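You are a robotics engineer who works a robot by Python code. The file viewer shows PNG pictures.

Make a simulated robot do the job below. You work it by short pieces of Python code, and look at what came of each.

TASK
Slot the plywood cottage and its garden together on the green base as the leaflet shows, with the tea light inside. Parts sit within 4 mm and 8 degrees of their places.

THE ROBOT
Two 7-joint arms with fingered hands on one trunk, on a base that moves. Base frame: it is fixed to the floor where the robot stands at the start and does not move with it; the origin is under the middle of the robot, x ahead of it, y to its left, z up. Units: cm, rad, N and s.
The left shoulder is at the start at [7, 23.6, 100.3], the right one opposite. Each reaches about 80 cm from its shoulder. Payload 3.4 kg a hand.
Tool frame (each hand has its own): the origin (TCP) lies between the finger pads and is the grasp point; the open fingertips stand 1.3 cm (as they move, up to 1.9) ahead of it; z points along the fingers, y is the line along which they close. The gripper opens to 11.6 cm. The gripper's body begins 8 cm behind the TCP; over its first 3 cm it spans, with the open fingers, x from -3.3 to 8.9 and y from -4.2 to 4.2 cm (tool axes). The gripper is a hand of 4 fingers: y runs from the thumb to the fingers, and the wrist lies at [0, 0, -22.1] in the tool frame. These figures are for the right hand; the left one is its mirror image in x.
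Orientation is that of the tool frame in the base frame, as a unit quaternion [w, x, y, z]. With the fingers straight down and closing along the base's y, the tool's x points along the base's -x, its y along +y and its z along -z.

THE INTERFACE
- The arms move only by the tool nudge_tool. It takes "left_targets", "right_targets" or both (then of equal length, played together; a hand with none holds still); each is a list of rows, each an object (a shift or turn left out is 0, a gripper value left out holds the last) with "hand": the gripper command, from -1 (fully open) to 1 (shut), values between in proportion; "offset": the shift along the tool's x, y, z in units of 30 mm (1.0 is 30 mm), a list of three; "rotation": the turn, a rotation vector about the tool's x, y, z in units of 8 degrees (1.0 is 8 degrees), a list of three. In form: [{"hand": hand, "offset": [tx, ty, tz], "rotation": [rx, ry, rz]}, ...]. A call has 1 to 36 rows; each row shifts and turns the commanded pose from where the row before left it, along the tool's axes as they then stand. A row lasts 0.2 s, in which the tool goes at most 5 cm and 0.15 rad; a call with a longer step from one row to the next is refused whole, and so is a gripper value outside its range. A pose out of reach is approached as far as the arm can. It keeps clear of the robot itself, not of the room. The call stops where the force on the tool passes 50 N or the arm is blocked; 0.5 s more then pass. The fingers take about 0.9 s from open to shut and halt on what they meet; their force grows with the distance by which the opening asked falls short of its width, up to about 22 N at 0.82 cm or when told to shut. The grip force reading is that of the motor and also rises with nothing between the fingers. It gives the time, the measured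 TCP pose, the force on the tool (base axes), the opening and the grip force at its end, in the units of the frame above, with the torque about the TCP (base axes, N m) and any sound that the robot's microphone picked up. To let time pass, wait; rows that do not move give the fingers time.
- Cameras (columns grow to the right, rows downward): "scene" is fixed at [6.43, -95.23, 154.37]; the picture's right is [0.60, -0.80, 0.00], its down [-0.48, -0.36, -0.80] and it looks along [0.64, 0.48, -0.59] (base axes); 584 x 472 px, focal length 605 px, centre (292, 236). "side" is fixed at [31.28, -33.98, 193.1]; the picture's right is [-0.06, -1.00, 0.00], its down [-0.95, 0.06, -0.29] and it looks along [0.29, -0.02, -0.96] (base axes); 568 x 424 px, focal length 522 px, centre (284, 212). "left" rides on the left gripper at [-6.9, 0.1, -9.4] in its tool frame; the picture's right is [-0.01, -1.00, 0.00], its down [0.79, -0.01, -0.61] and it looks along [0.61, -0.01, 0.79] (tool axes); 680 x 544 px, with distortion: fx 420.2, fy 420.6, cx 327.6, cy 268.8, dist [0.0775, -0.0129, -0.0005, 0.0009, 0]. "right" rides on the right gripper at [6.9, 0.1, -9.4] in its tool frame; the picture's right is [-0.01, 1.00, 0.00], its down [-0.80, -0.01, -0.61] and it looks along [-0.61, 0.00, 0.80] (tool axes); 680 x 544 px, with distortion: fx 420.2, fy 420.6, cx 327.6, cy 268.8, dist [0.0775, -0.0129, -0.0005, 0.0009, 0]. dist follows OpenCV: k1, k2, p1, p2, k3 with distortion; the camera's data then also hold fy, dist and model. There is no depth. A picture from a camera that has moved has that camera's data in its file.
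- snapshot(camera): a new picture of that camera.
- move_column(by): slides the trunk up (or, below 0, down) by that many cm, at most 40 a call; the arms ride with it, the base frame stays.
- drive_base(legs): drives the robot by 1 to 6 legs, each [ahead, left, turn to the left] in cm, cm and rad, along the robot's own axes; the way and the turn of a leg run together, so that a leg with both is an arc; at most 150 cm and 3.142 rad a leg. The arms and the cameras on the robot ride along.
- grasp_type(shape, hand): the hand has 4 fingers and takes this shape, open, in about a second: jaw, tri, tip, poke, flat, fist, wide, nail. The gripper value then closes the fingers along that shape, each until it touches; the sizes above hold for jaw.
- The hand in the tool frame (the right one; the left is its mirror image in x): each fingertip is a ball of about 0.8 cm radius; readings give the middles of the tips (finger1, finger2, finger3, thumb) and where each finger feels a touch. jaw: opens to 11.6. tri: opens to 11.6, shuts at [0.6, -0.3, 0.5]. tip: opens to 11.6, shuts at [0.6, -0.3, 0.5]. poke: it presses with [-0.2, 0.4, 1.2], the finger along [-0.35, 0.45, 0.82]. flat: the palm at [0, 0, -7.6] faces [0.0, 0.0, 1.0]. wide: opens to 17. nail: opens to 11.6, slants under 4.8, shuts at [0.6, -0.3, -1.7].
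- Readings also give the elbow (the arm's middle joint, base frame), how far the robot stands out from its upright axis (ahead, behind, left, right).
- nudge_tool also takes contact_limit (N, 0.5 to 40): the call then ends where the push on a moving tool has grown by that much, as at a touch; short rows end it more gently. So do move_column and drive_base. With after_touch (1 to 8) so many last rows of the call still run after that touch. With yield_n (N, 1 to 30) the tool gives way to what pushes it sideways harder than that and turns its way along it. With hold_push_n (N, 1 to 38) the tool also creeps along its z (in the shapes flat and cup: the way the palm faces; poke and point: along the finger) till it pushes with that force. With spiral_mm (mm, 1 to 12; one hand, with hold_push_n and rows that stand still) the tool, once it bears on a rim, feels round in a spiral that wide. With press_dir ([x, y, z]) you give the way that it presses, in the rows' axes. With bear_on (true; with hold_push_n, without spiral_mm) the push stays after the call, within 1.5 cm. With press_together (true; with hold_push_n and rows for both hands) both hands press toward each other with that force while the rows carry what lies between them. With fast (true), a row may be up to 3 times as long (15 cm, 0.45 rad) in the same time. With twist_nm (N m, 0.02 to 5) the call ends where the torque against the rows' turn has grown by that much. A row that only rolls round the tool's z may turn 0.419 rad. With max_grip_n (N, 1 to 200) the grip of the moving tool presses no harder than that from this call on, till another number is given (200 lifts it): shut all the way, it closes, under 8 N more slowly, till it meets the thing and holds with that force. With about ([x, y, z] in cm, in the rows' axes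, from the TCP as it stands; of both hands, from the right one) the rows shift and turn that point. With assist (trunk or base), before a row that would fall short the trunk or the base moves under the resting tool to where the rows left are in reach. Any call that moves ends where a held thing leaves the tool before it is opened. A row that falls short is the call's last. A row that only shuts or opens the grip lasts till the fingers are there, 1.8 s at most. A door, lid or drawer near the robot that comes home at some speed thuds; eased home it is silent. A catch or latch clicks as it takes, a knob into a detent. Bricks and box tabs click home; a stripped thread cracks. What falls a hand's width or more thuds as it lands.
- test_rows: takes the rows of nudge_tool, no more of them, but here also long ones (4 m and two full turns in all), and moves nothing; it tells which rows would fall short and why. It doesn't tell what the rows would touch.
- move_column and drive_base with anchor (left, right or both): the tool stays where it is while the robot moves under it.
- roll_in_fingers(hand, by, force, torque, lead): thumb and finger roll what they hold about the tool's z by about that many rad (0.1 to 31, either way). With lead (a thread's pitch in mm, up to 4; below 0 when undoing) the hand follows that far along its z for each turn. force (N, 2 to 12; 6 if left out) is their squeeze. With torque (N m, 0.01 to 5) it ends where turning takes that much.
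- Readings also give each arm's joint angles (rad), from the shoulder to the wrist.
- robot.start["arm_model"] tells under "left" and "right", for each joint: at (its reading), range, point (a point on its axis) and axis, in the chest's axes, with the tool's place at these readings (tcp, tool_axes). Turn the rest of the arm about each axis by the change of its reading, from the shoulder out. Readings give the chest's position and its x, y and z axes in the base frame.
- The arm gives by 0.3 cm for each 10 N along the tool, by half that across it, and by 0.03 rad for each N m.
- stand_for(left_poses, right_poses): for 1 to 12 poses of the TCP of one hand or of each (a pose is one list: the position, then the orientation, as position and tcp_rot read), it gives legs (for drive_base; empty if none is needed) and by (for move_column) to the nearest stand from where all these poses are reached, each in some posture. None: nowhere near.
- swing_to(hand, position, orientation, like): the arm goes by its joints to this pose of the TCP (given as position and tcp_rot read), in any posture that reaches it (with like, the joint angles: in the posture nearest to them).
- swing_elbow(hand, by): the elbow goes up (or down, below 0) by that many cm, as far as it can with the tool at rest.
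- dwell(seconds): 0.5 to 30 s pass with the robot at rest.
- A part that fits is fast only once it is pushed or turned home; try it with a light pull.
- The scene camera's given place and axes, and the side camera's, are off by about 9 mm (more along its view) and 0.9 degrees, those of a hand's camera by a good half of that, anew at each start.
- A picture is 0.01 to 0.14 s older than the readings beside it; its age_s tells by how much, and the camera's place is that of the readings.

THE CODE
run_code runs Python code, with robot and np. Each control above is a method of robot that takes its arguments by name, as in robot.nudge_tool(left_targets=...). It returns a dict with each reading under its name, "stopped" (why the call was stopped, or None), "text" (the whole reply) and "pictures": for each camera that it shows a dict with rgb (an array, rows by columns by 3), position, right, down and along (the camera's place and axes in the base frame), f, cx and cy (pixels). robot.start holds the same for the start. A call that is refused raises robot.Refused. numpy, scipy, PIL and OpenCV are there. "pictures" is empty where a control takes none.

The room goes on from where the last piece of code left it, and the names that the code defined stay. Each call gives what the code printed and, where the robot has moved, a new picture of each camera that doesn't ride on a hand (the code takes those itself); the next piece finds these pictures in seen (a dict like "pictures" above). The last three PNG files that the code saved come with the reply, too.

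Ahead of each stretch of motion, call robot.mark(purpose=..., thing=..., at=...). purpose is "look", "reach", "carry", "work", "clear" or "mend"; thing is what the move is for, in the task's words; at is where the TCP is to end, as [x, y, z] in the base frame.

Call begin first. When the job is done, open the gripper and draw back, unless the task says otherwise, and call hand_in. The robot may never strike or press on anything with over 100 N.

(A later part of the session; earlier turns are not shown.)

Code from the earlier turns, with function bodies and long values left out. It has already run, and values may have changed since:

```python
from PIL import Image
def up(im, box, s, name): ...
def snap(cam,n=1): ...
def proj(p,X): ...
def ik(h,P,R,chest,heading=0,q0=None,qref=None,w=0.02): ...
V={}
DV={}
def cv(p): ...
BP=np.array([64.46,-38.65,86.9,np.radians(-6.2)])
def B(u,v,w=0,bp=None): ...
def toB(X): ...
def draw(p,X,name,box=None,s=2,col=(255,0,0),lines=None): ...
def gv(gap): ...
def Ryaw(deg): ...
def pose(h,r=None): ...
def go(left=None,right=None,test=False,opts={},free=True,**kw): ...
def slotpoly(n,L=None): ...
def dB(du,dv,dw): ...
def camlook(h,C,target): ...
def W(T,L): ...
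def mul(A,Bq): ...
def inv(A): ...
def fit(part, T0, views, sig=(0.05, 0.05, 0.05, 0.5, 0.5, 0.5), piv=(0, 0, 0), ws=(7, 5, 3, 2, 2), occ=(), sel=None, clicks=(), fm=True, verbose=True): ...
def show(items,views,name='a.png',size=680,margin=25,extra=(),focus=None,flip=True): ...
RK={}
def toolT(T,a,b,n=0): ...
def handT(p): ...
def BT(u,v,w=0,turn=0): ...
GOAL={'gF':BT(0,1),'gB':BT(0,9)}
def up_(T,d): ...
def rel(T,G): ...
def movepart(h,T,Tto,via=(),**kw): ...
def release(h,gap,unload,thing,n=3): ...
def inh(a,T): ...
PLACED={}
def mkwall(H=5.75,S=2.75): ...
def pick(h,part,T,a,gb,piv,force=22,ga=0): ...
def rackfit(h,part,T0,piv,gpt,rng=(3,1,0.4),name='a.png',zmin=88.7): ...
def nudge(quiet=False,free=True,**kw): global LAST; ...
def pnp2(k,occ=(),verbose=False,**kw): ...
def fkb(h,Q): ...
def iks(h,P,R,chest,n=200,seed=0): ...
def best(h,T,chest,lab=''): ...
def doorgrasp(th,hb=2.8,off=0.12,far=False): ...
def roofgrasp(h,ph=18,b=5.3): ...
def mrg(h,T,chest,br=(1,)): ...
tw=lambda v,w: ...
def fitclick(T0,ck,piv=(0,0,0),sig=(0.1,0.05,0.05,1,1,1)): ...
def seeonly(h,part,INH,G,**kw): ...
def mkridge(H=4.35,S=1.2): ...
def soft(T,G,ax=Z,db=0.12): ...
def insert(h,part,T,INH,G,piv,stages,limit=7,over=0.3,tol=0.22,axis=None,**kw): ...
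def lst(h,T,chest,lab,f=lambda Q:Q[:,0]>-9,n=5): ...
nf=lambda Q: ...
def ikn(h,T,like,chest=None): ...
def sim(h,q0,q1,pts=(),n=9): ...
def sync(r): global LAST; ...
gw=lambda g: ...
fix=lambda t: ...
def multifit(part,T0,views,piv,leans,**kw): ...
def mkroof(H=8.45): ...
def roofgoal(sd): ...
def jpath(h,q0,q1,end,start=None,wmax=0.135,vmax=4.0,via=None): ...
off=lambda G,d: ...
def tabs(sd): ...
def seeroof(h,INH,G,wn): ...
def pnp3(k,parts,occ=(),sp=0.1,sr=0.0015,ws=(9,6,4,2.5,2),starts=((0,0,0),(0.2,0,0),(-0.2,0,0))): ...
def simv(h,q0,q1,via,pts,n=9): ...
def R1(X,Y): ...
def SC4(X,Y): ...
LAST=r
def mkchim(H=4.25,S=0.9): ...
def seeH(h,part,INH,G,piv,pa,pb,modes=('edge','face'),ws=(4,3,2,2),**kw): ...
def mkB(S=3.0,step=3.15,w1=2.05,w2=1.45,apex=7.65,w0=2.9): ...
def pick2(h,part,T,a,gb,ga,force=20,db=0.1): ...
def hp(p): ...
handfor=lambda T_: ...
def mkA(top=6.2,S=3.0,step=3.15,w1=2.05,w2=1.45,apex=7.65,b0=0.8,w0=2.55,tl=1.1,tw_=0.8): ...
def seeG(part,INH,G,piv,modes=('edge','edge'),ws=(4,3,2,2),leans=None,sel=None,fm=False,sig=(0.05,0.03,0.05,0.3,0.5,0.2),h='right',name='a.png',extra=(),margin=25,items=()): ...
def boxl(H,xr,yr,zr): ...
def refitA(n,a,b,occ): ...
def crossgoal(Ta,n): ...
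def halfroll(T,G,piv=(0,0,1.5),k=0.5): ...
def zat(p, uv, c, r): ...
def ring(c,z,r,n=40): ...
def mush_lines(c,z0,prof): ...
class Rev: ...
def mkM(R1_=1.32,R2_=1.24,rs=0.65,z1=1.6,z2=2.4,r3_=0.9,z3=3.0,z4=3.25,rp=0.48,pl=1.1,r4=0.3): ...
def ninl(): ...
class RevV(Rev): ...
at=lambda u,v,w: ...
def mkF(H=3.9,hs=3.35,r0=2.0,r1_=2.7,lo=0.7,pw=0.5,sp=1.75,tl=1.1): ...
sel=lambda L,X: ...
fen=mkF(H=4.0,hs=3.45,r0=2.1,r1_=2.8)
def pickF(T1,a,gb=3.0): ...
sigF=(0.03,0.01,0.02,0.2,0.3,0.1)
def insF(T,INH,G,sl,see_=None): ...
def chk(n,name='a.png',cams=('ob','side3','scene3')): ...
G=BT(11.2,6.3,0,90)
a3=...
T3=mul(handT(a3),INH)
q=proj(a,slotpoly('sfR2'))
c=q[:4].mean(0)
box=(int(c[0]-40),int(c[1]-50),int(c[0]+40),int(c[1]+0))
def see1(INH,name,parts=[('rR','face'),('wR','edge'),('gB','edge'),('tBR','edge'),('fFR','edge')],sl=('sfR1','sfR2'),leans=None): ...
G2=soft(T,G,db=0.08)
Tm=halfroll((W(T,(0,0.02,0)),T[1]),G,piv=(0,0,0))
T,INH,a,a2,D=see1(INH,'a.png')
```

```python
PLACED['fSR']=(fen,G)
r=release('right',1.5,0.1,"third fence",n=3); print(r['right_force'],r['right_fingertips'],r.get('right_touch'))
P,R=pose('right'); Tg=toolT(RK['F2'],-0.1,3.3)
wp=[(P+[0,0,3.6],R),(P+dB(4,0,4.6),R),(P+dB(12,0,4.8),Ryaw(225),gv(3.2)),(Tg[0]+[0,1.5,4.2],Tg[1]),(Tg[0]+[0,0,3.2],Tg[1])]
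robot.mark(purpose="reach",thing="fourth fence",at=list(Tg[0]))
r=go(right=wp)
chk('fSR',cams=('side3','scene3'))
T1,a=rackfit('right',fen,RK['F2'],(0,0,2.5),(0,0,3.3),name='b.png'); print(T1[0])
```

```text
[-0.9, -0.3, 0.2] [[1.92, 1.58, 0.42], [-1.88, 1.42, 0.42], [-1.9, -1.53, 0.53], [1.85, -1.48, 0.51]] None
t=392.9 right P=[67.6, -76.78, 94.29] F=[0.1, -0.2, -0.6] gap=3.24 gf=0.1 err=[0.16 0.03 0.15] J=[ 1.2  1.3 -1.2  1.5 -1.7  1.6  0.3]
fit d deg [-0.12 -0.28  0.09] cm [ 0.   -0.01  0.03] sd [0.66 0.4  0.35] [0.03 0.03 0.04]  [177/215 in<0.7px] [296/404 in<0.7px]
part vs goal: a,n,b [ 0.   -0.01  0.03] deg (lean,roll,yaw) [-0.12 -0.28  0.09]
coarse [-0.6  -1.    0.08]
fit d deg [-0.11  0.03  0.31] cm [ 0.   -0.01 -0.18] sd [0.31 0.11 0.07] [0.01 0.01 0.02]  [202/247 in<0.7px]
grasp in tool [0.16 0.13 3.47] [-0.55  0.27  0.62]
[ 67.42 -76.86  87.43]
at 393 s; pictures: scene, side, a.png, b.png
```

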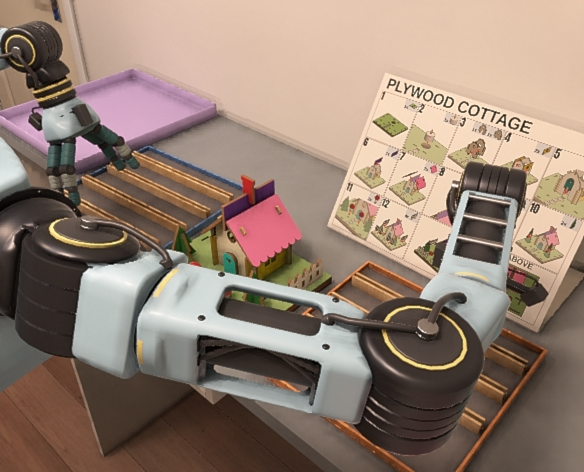

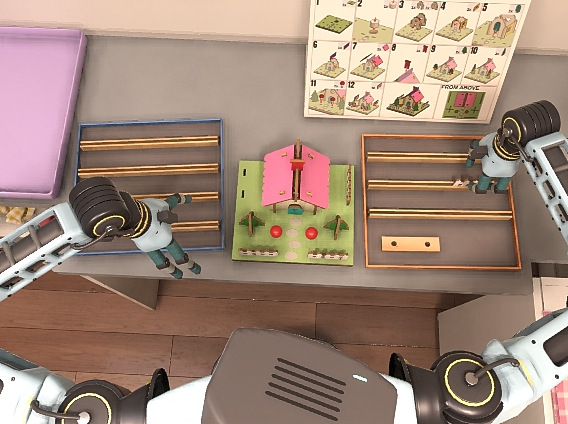

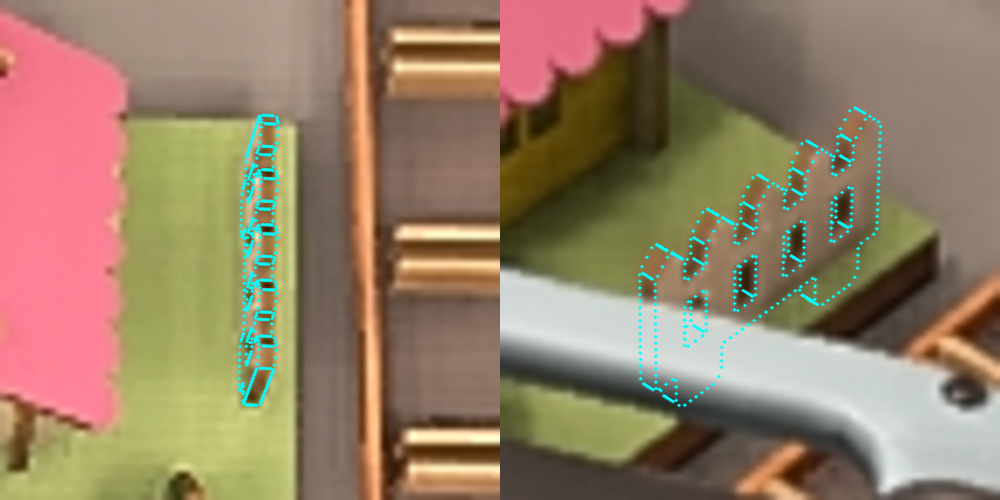

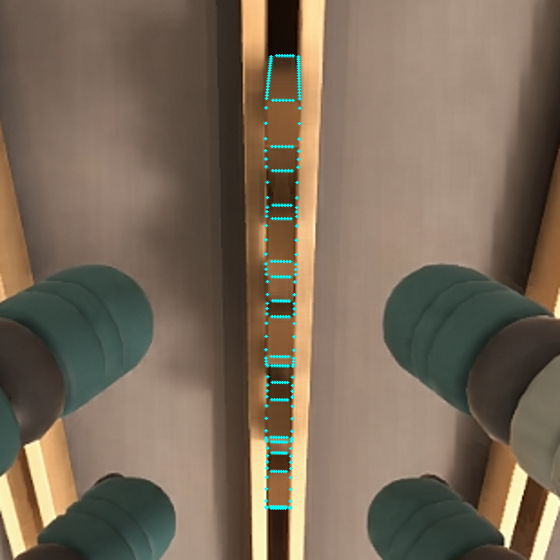

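```python
INH=pickF(T1,a,gb=3.25)
G=BT(-11.2,6.3,0,90); GOAL['fSL']=G
P,R=pose('right'); wp=[(P+[0,0,3.8],R),handfor(BT(26,-1,9.0,10)),handfor(BT(13,-6,10.2,30)),handfor(BT(-1,-7,10.2,60)),handfor(BT(-10,-3.5,10.0,88)),handfor(BT(-11.6,5,7.0,90)),handfor(BT(-11.3,6.3,4.0,90)),handfor(up_(G,2.2))]
go(right=wp,test=True)
q=np.array(LAST['right_joint angles'])
for w_ in wp+[handfor(G)]:
    q,e,el=ik('right',w_[0],w_[1],np.array(LAST['chest position']),-0.003,q,w=0.03); print(np.round(w_[0],1),np.round(q,2),np.round(el,1))
```

```text
t=394.9 right P=[67.44, -77.08, 90.62] F=[-0.1, 0.0, 0.4] gap=3.24 gf=0.1 err=[-0.03 -0.17 -0.  ] J=[ 1.1  1.2 -1.2  1.5 -1.7  1.5  0.4]
grasp point in tool [-0.22 -0.16 -0.05]
fit d deg [0.31 0.08 0.9 ] cm [ 0.06 -0.15  0.07] sd [0.14 0.1  0.04] [0.01 0.   0.02]  [226/310 in<0.7px]
grasp point in tool (refit) [-0.17 -0.01 -0.12]
t=396.8 right P=[67.45, -77.12, 90.57] F=[-0.5, -0.8, -0.6] gap=0.04 gf=19.8 err=[-0.02 -0.16 -0.05] J=[ 1.1  1.2 -1.2  1.5 -1.7  1.5  0.4]
  tips [[1.88, 0.82, 0.53], [-1.89, 0.85, 0.41], [-1.91, -0.62, 0.44], [1.86, -0.57, 0.39]]
[[1.9, 0.4, 0.4], [-1.81, 0.41, 0.38], [-1.88, -0.05, 0.32], [1.89, -0.09, 0.39]]
multifit inliers 191 from lean 2
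in hand [-0.19 -0.02  2.96] [ 2.2  -0.67 -0.15]
22 every row is in reach
right fingertips at the last pose, as now bent (base frame): [[72.9, -29.2, 92.6], [69.2, -28.8, 92.6], [69.3, -27.4, 92.6], [73.1, -27.8, 92.6]]
[ 67.3 -77.   94.4] [ 1.18  1.25 -1.21  1.54 -1.69  1.56  0.35] [ 37.4 -82.2 117.4]
[ 59.7 -64.5  99.9] [ 1.24  1.29 -1.17  2.06 -1.59  1.72  0.69] [ 36.5 -82.7 118.6]
[ 56.2 -51.  101.1] [ 1.32  0.94 -1.22  2.22 -1.58  1.81  0.83] [ 44.6 -77.7 117.1]
[ 56.7 -36.9 101.1] [ 1.4   0.41 -1.33  1.96 -1.64  1.83  0.58] [ 52.6 -65.6 116.9]
[ 61.2 -28.2 100.9] [ 1.47  0.09 -1.39  1.54 -1.69  1.77  0.01] [ 54.1 -56.7 118.3]
[ 69.8 -27.6  97.9] [ 1.47 -0.06 -1.44  1.07 -1.75  1.67 -0.35] [ 53.7 -52.7 118.3]
[ 71.1 -28.   94.9] [ 1.43 -0.08 -1.47  0.99 -1.78  1.61 -0.4 ] [ 53.5 -52.2 117.1]
[ 71.  -28.1  93.1] [ 1.4  -0.08 -1.49  0.98 -1.79  1.58 -0.41] [ 53.4 -52.2 116.3]
[ 71.  -28.1  90.9] [ 1.36 -0.09 -1.51  0.96 -1.81  1.54 -0.42] [ 53.2 -51.9 115.3]
at 397 s; pictures: scene, side, b.png
```

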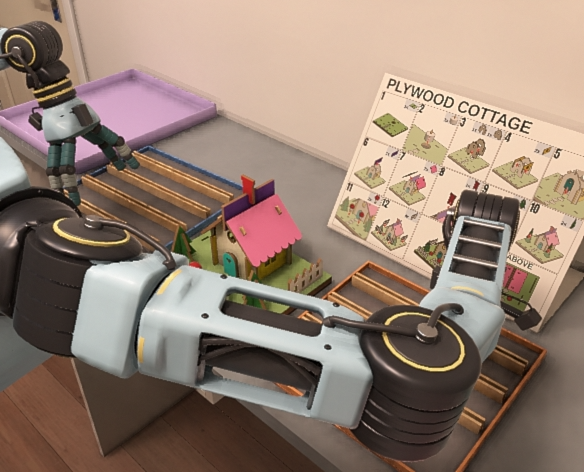

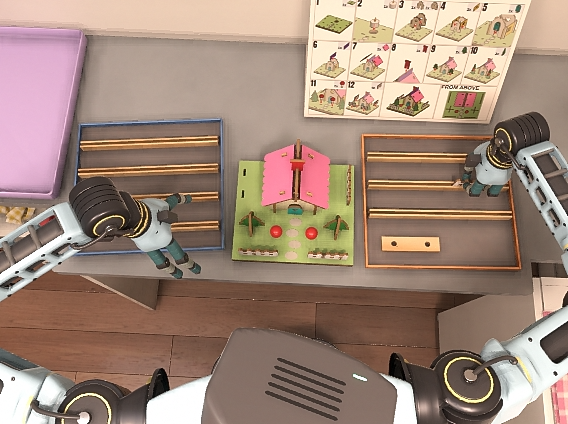

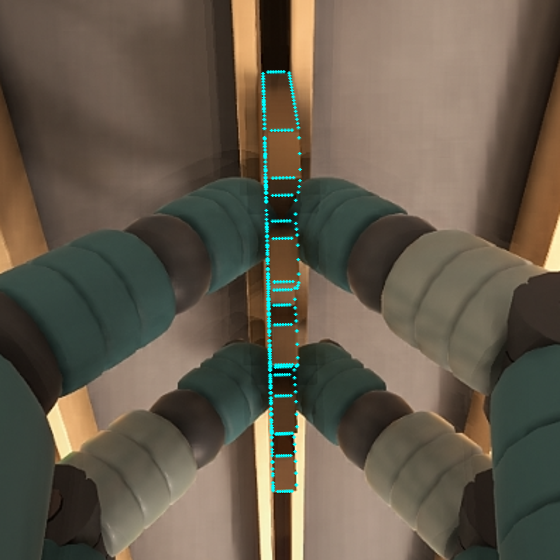

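```python
robot.mark(purpose="carry",thing="fourth fence",at=list(handfor(G)[0]))
r=go(right=wp); print(r['right_elbow'])
T,INH,a,b,D=seeG(fen,INH,G,(0,0,2.5),modes=('edge','face'),sig=sigF,fm=True,leans=[-3,-1.5,0,1.5],ws=(5,3,2,2),extra=[slotpoly('sfL1'),slotpoly('sfL2')])
```

```text
t=402.7 right P=[71.17, -28.18, 93.09] F=[-0.3, -0.2, -0.9] gap=0.08 gf=20.4 err=[ 0.05 -0.05  0.04] J=[ 1.4 -0.1 -1.6  1.  -1.7  1.5 -0.4]
[53.39, -52.69, 117.51]
multifit inliers 305 from lean 0
part vs goal: a,n,b [ 0.07 -0.13  2.31] deg (lean,roll,yaw) [-0.08  0.67 -0.46]
in hand [-0.25 -0.03  2.94] [ 2.09 -1.26  0.09]
at 403 s; pictures: scene, side, a.png
```

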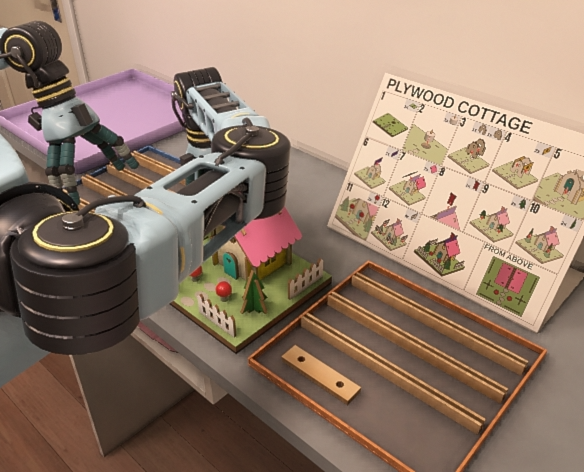

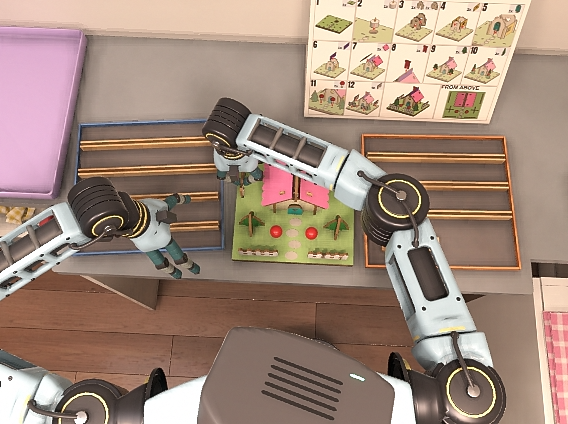

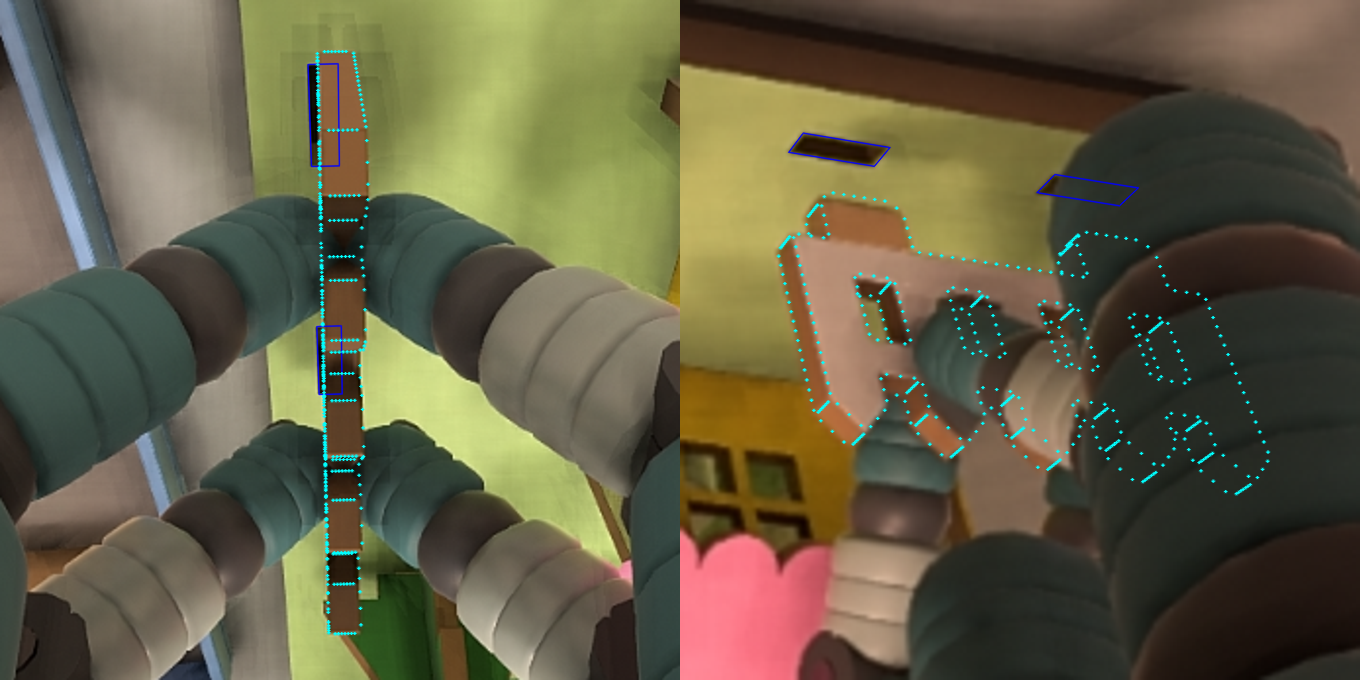

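```python
seeL=lambda INH,name:seeG(fen,INH,G,(0,0,2.5),modes=('edge','face'),sig=sigF,fm=True,extra=[slotpoly('sfL1'),slotpoly('sfL2')],name=name)
G2=soft(T,G,db=0.04)
r=movepart('right',halfroll(T,G,piv=(0,0,0)),up_(G2,1.3),via=[up_(G2,1.8)],v=2.5,acc=1,blend=0.1,opts=dict(contact_limit=3))
T,INH,a,b,D=seeL(INH,'a.png')
tp=np.array([mul(inv(G),(W(T,(s,0,-1.1)),T[1]))[0] for s in(-2.5,2.5)]); print('tab tips',tp)
```

```text
t=403.9 right P=[71.19, -28.15, 91.92] F=[-0.3, -0.6, -0.6] gap=0.08 gf=19.9 err=[ 0.04 -0.07 -0.14] J=[ 1.4 -0.1 -1.6  1.  -1.7  1.5 -0.4]
fit d deg [ 0.04  0.11 -0.04] cm [0.   0.   0.01] sd [0.07 0.09 0.04] [0.   0.   0.01]  [249/283 in<0.7px] [63/141 in<0.7px]
part vs goal: a,n,b [-0.06 -0.08  1.19] deg (lean,roll,yaw) [-0.05  0.59 -0.01]
in hand [-0.25 -0.03  2.94] [ 2.13 -1.37  0.13]
tab tips [[-2.57 -0.08  0.12]
 [ 2.43 -0.08  0.07]]
at 404 s; pictures: scene, side, a.png
```

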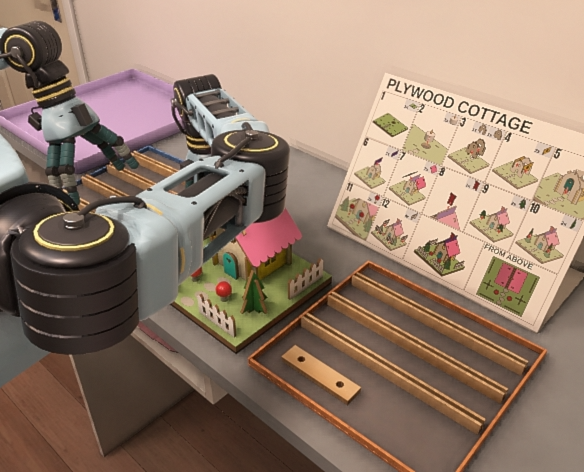

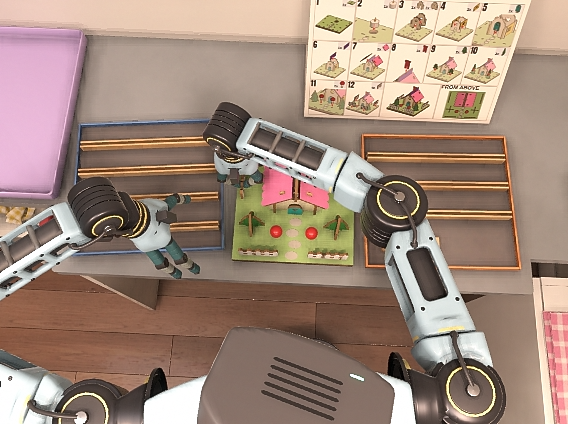

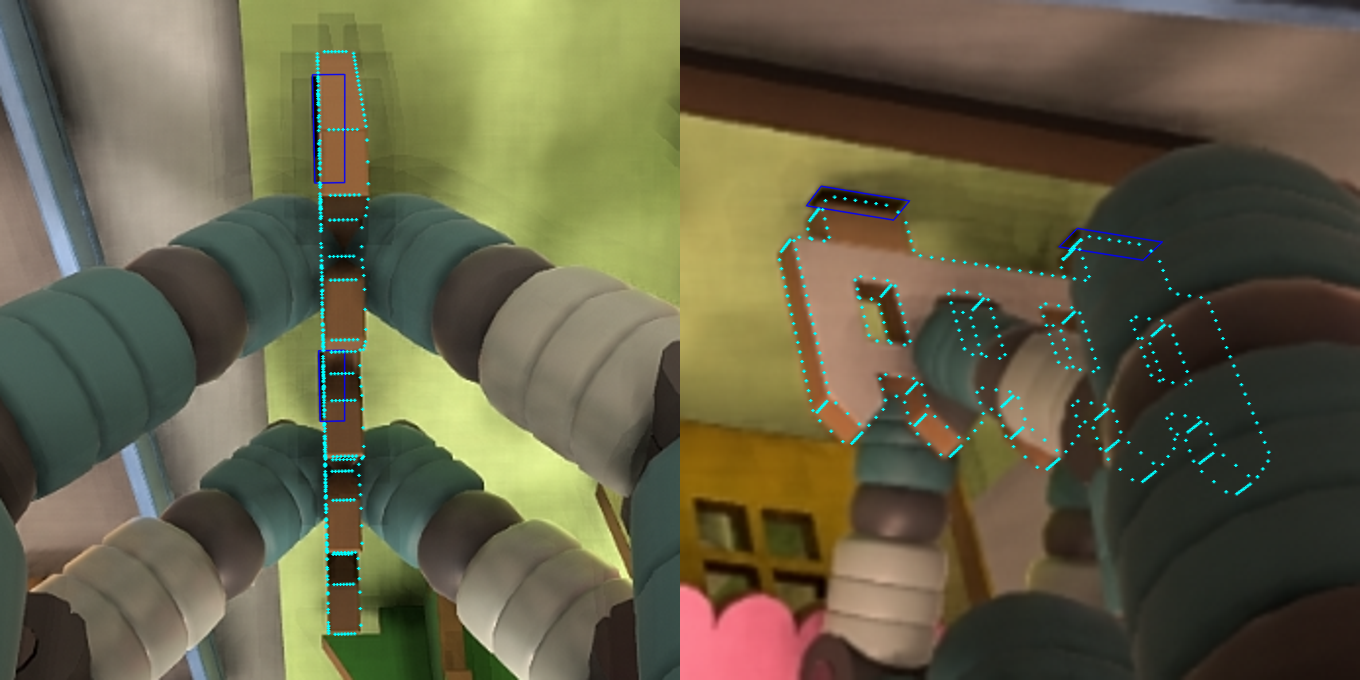

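```python
r=movepart('right',halfroll(T,G,piv=(0,0,0)),up_(G,-0.3),via=[up_(G,1.15)],v=1.3,acc=1,blend=0.02,opts=dict(contact_limit=5))
T,INH,a,b,D=seeL(INH,'a.png')
```

```text
t=405.5 right P=[71.1, -28.14, 90.73] F=[0.8, 0.3, 3.8] gap=0.08 gf=20.0 err=[-0.03 -0.14  0.22] J=[ 1.4 -0.1 -1.6  1.  -1.7  1.5 -0.4]
fit d deg [-0.35 -0.28  0.06] cm [ 0.   -0.01  0.01] sd [0.14 0.13 0.06] [0.01 0.   0.01]  [157/193 in<0.7px] [46/104 in<0.7px]
part vs goal: a,n,b [-0.02  0.    0.03] deg (lean,roll,yaw) [-0.24  0.11  0.07]
in hand [-0.23 -0.01  2.93] [ 1.78 -1.09  0.07]
at 405 s; pictures: scene, side, a.png
```

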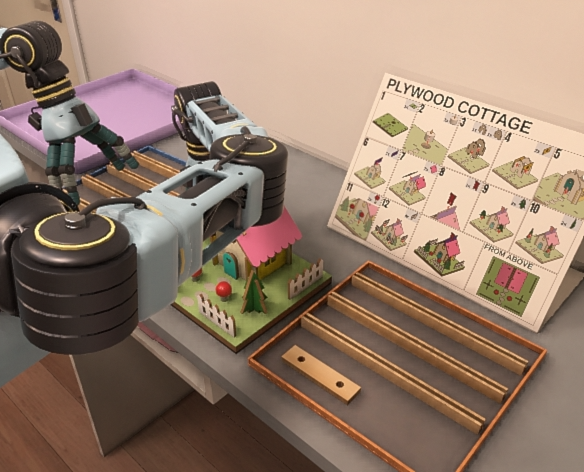

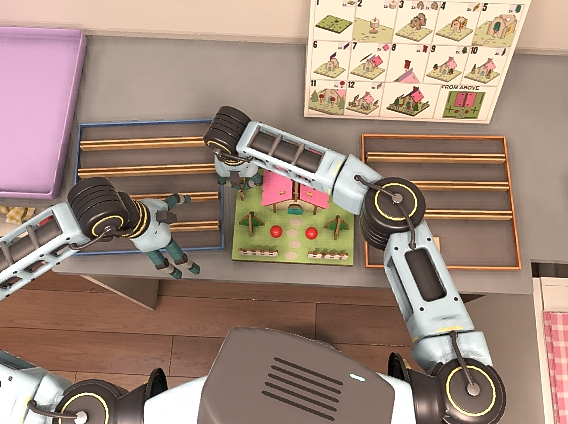

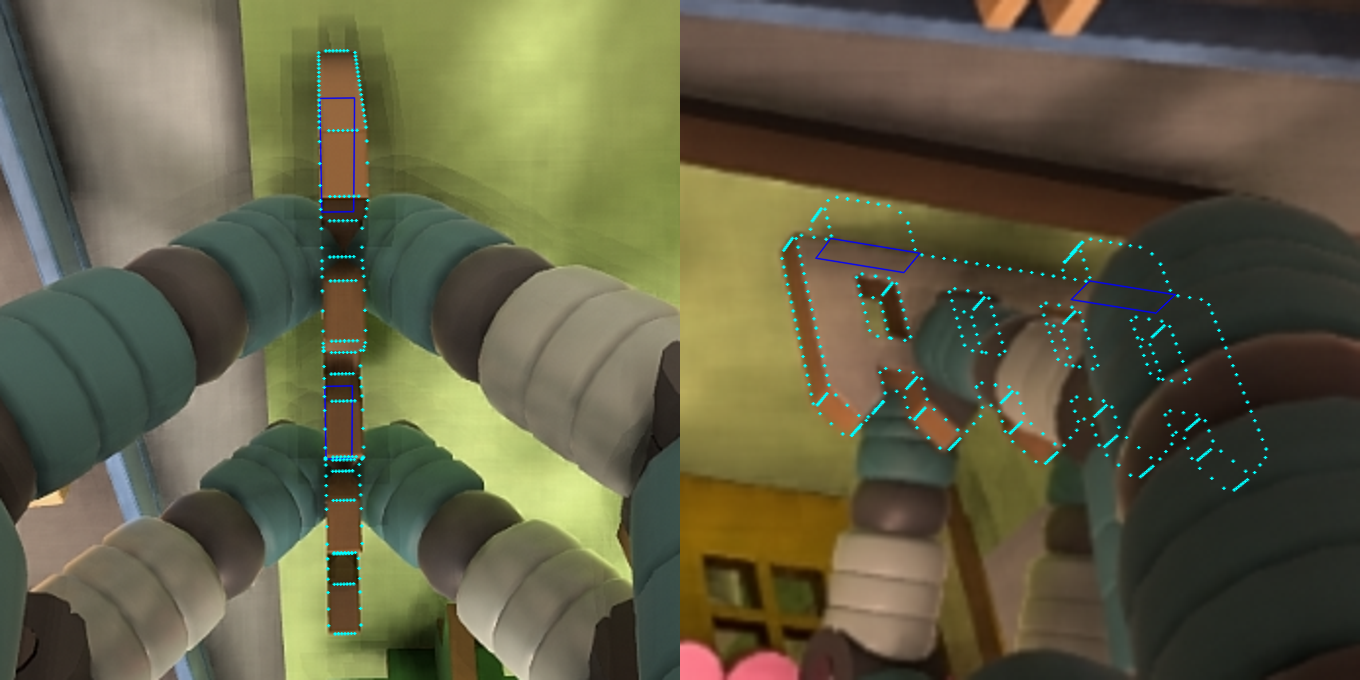

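```python
PLACED['fSL']=(fen,G)
r=release('right',1.4,0.1,"fourth fence",n=3); print(r['right_force'],r['right_fingertips'],r.get('right_touch'))
P,R=pose('right'); Pe,Re=camlook('right',B(33,-3,27),B(0,1,5))
wp=[(P+[0,0,4],R),(B(-11.6,5,13),R),(B(-8,-5,18),Ryaw(255)),(B(6,-7,21),Ryaw(215),-1),(Pe,Re,-1)]
go(right=wp,test=True); print(toB(Pe))
```

```text
[-0.4, 0.5, -0.2] [[1.91, 1.6, 0.55], [-1.94, 1.84, 0.43], [-1.91, -1.46, 0.41], [1.96, -1.5, 0.46]] None
20 every row is in reach
right fingertips at the last pose, as now bent (base frame): [[57.3, -63.0, 107.2], [57.9, -59.5, 108.5], [61.1, -60.2, 108.6], [60.3, -63.7, 107.3]]
[23.44 -1.76 20.38]
at 407 s; pictures: scene, side
```

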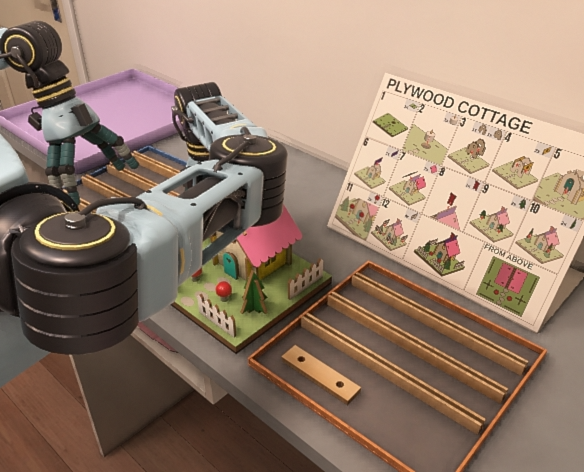

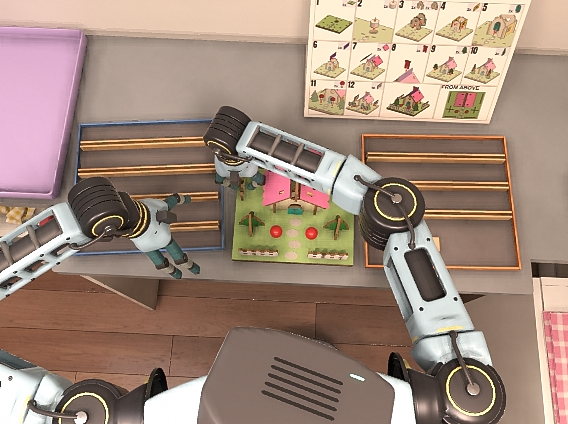

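```python
robot.mark(purpose="clear",thing="cottage and garden",at=list(Pe))
r=go(right=wp)
for k,c in (('fl','left'),('fr','right'),('fs','scene'),('fd','side')): V[k]=snap(c,6)
fl=pnp2('fl',[]); fr=pnp2('fr',[]); fs=cv('fs'); fd=cv('fd')
Image.fromarray(np.hstack([fl['rgb'][::-1,::-1],fr['rgb'][::-1,::-1]])).save('a.png')
i1=np.array(Image.fromarray(fs['rgb']).crop((140,160,350,360)).resize((756,720),Image.LANCZOS)); i2=np.array(Image.fromarray(fd['rgb']).crop((220,125,370,275)).resize((720,720),Image.LANCZOS))
Image.fromarray(np.hstack([i1,i2])).save('b.png')
for n,(pt,Tp) in PLACED.items():
    try:
        p_=Rev(pt.p) if isinstance(pt,Rev) else pt; G_=GOAL.get(n,Tp)
        Tt=fit(p_,Tp,[(v_,'edge') for v_ in (fl,fr,fd)],piv=(0,0,1),sig=(0.03,0.03,0.03,0.2,0.2,0.2),ws=(3,2,1.5),fm=False,sel=lambda L,X:X[:,2]>BP[2]+0.1,occ=[v_ for k,v_ in PLACED.items() if k!=n],verbose=False)
        Tn=Tt; print(n,ninl(),end=' '); rel(Tt,G_)
    except Exception as e: print(n,'err',e)
```

```text
t=412.7 right P=[59.12, -61.98, 108.23] F=[0.6, -0.4, 0.5] gap=11.56 gf=0.2 err=[-0.05 -0.23 -0.06] J=[ 1.5  1.5 -1.2  2.1 -1.2  1.6  0.9]
gF [87, 54, 45] part vs goal: a,n,b [ 0.06 -0.01 -0.04] deg (lean,roll,yaw) [-0.12  0.45 -0.23]
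gB [33, 38, 22] part vs goal: a,n,b [ 0.06 -0.01 -0.01] deg (lean,roll,yaw) [ 0.04  0.08 -0.32]
wL [147, 56, 5] part vs goal: a,n,b [-0.02  0.09 -0.08] deg (lean,roll,yaw) [-0.25 -0.34 -0.92]
wR [52, 162, 6] part vs goal: a,n,b [ 0.01 -0.02 -0.06] deg (lean,roll,yaw) [ 0.35 -0.46  1.06]
door [40, 38, 21] part vs goal: a,n,b [ 0.08  0.03 -0.11] deg (lean,roll,yaw) [ 0.43  0.23 -0.51]
rg [124, 169, 150] part vs goal: a,n,b [0.   0.07 0.03] deg (lean,roll,yaw) [0.52 0.13 0.13]
rL [207, 69, 290] part vs goal: a,n,b [-0.05  0.01 -0.  ] deg (lean,roll,yaw) [-0.29  0.14 -0.14]
rR [92, 325, 308] part vs goal: a,n,b [ 0.06 -0.04  0.06] deg (lean,roll,yaw) [ 0.07 -0.04  0.05]
ch [104, 106, 112] part vs goal: a,n,b [ 0.05 -0.04 -0.07] deg (lean,roll,yaw) [-0.15  0.19  0.43]
tAR [77, 81, 108] part vs goal: a,n,b [-0.12 -0.02 -0.03] deg (lean,roll,yaw) [-0.07  1.67 -0.56]
tAL [85, 106, 163] part vs goal: a,n,b [-0.04 -0.05  0.06] deg (lean,roll,yaw) [-0.18  0.91  0.5 ]
tBR [98, 178, 103] part vs goal: a,n,b [0.01 0.04 0.01] deg (lean,roll,yaw) [-1.14  0.02 -2.85]
tBL [137, 167, 102] part vs goal: a,n,b [-0.03  0.02  0.03] deg (lean,roll,yaw) [ 0.88  0.34 -1.29]
mR [86, 61, 64] part vs goal: a,n,b [ 0.01 -0.06 -0.  ] deg (lean,roll,yaw) [-0.9   0.06 -0.01]
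mL [87, 87, 64] part vs goal: a,n,b [ 0.02  0.09 -0.02] deg (lean,roll,yaw) [1.2  0.06 0.01]
fFR [185, 277, 243] part vs goal: a,n,b [ 0.06  0.02 -0.03] deg (lean,roll,yaw) [ 0.21 -0.36  0.08]
fFL [232, 238, 248] part vs goal: a,n,b [-0.04  0.02 -0.02] deg (lean,roll,yaw) [0.46 0.23 0.21]
fSR [8, 393, 190] part vs goal: a,n,b [ 0.03  0.13 -0.02] deg (lean,roll,yaw) [ 1.38 -0.68 -0.34]
fSL [267, 177] part vs goal: a,n,b [ 0.04 -0.11  0.02] deg (lean,roll,yaw) [-1.1  -0.94  0.24]
at 413 s; pictures: scene, side, a.png, b.png
```

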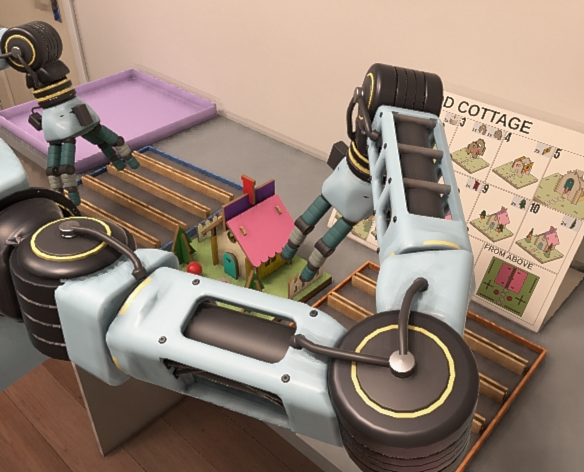

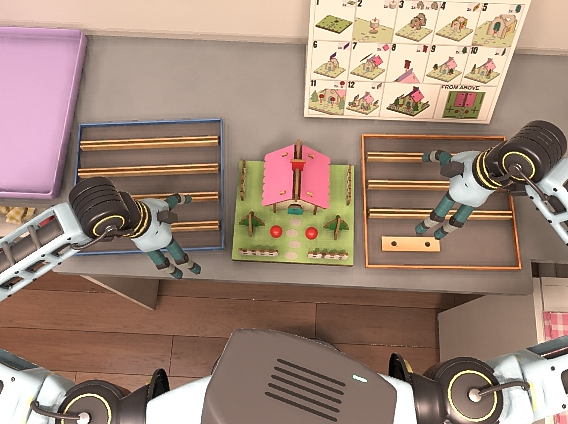

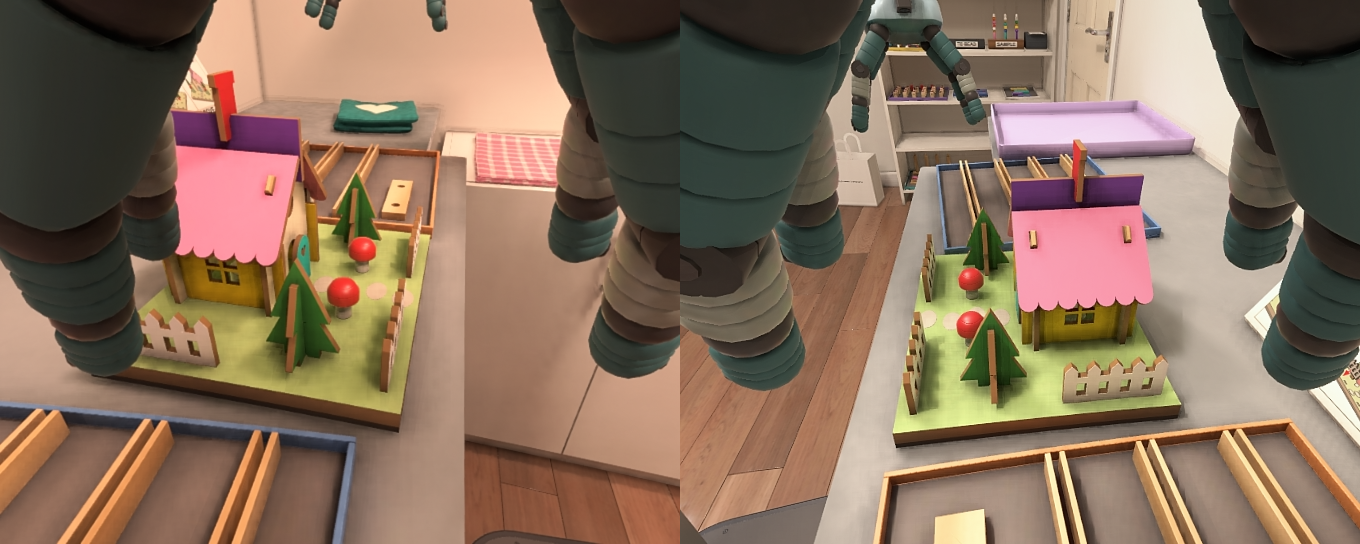

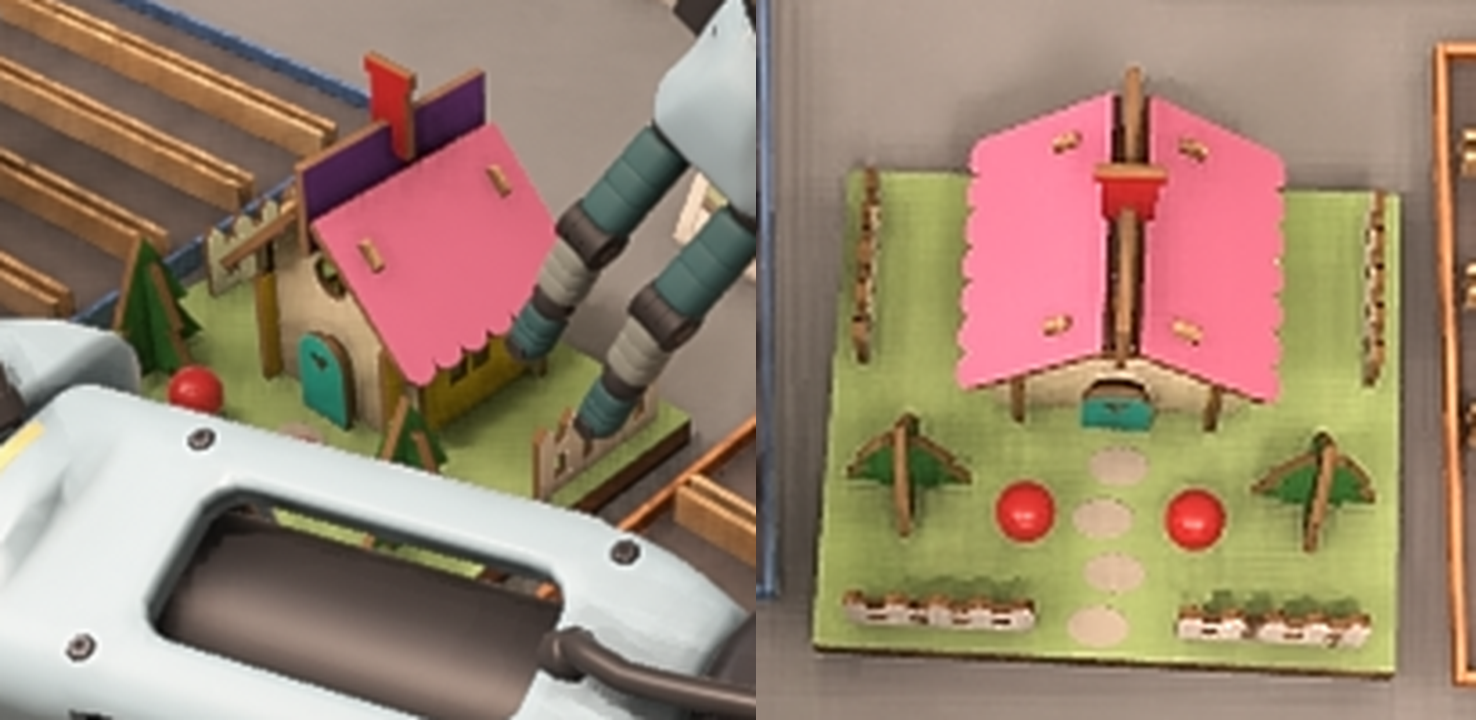

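```python
def crop(p,X,r,size=500,flip=True):
    q=proj(p,X)[0]; im=Image.fromarray(p['rgb']).crop((int(q[0]-r),int(q[1]-r),int(q[0]+r),int(q[1]+r))).resize((size,size),Image.LANCZOS); im=np.array(im); im=(255*(im/255.)**0.7).astype(np.uint8); return im[::-1,::-1] if flip else im
Image.fromarray(np.hstack([crop(fl,B(-4.2,5,3),40),crop(fr,B(4.2,5,3),40),crop(fs,B(0,0.7,8),18,flip=False)])).save('a.png')
up(V['scene6']['rgb'],(325,70,584,335),4,'b.png')
print(LAST['left_force'],LAST['right_force'],LAST['left_finger_gap'],LAST['right_finger_gap'])
```

```text
[0.2, 0.3, -0.4] [0.6, -0.4, 0.5] 11.59 11.56
at 413 s; pictures: a.png, b.png
```

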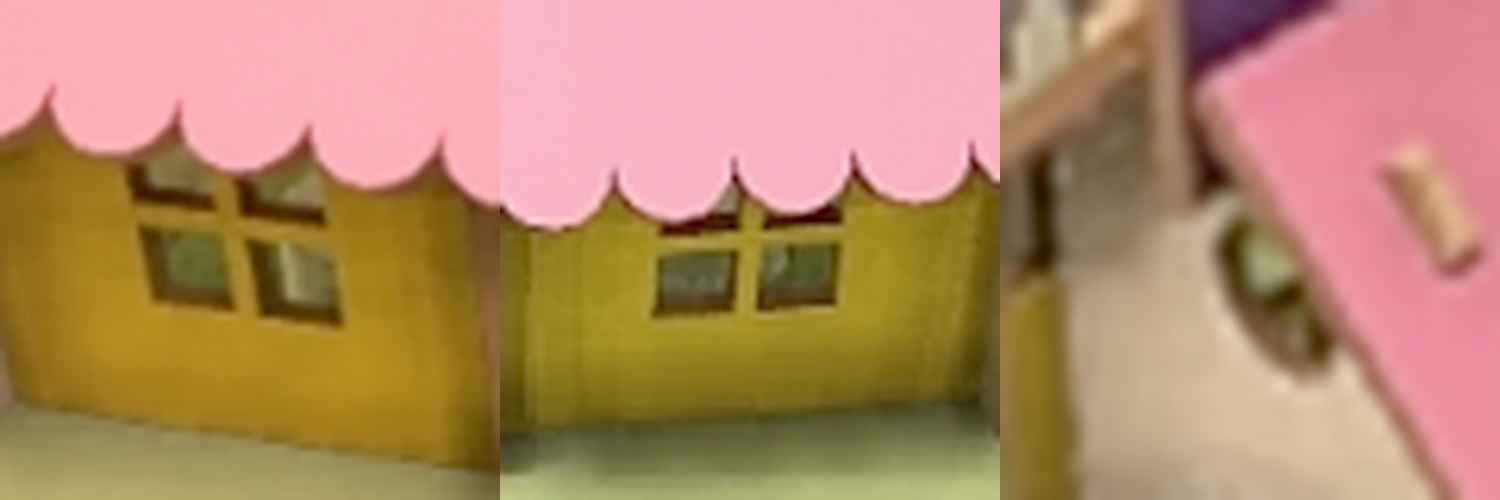

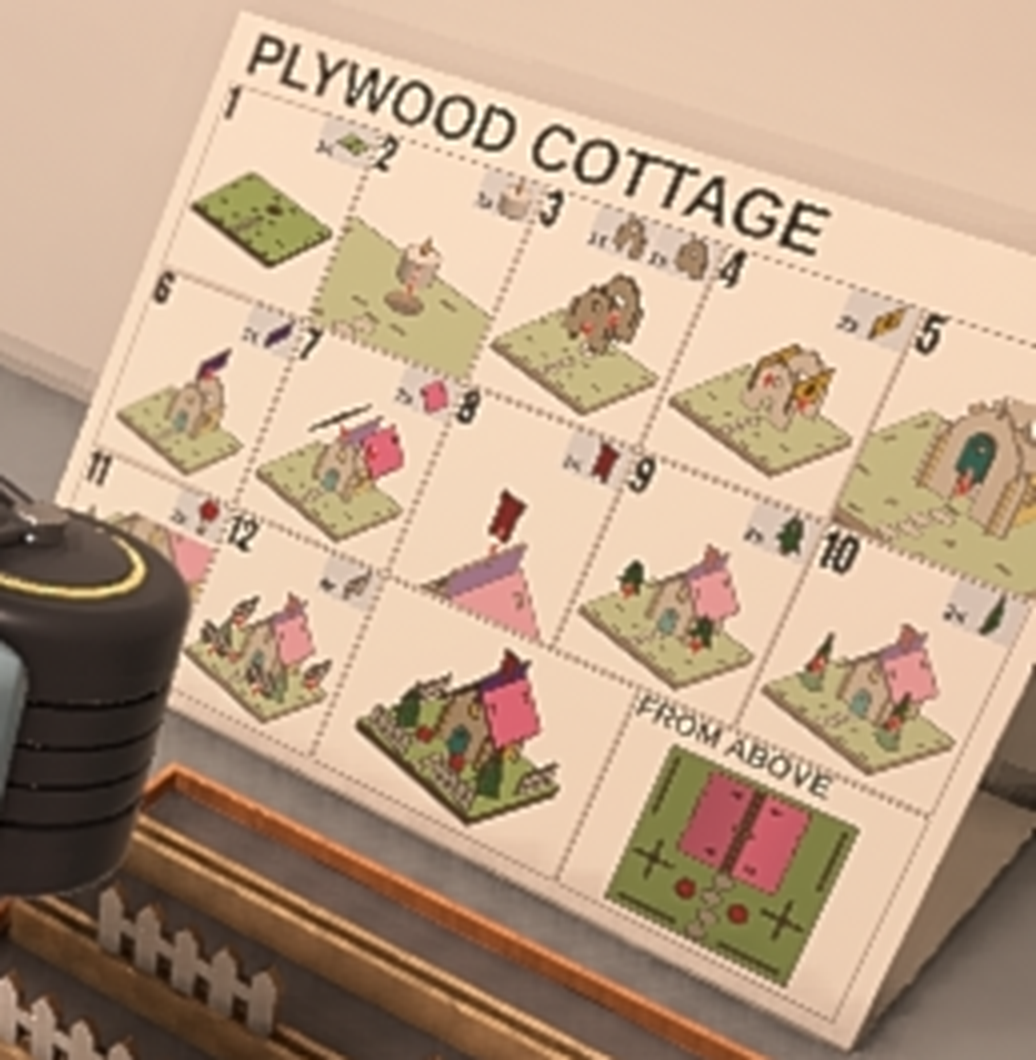

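Request:
hand_in()

```text
Handed in.
```

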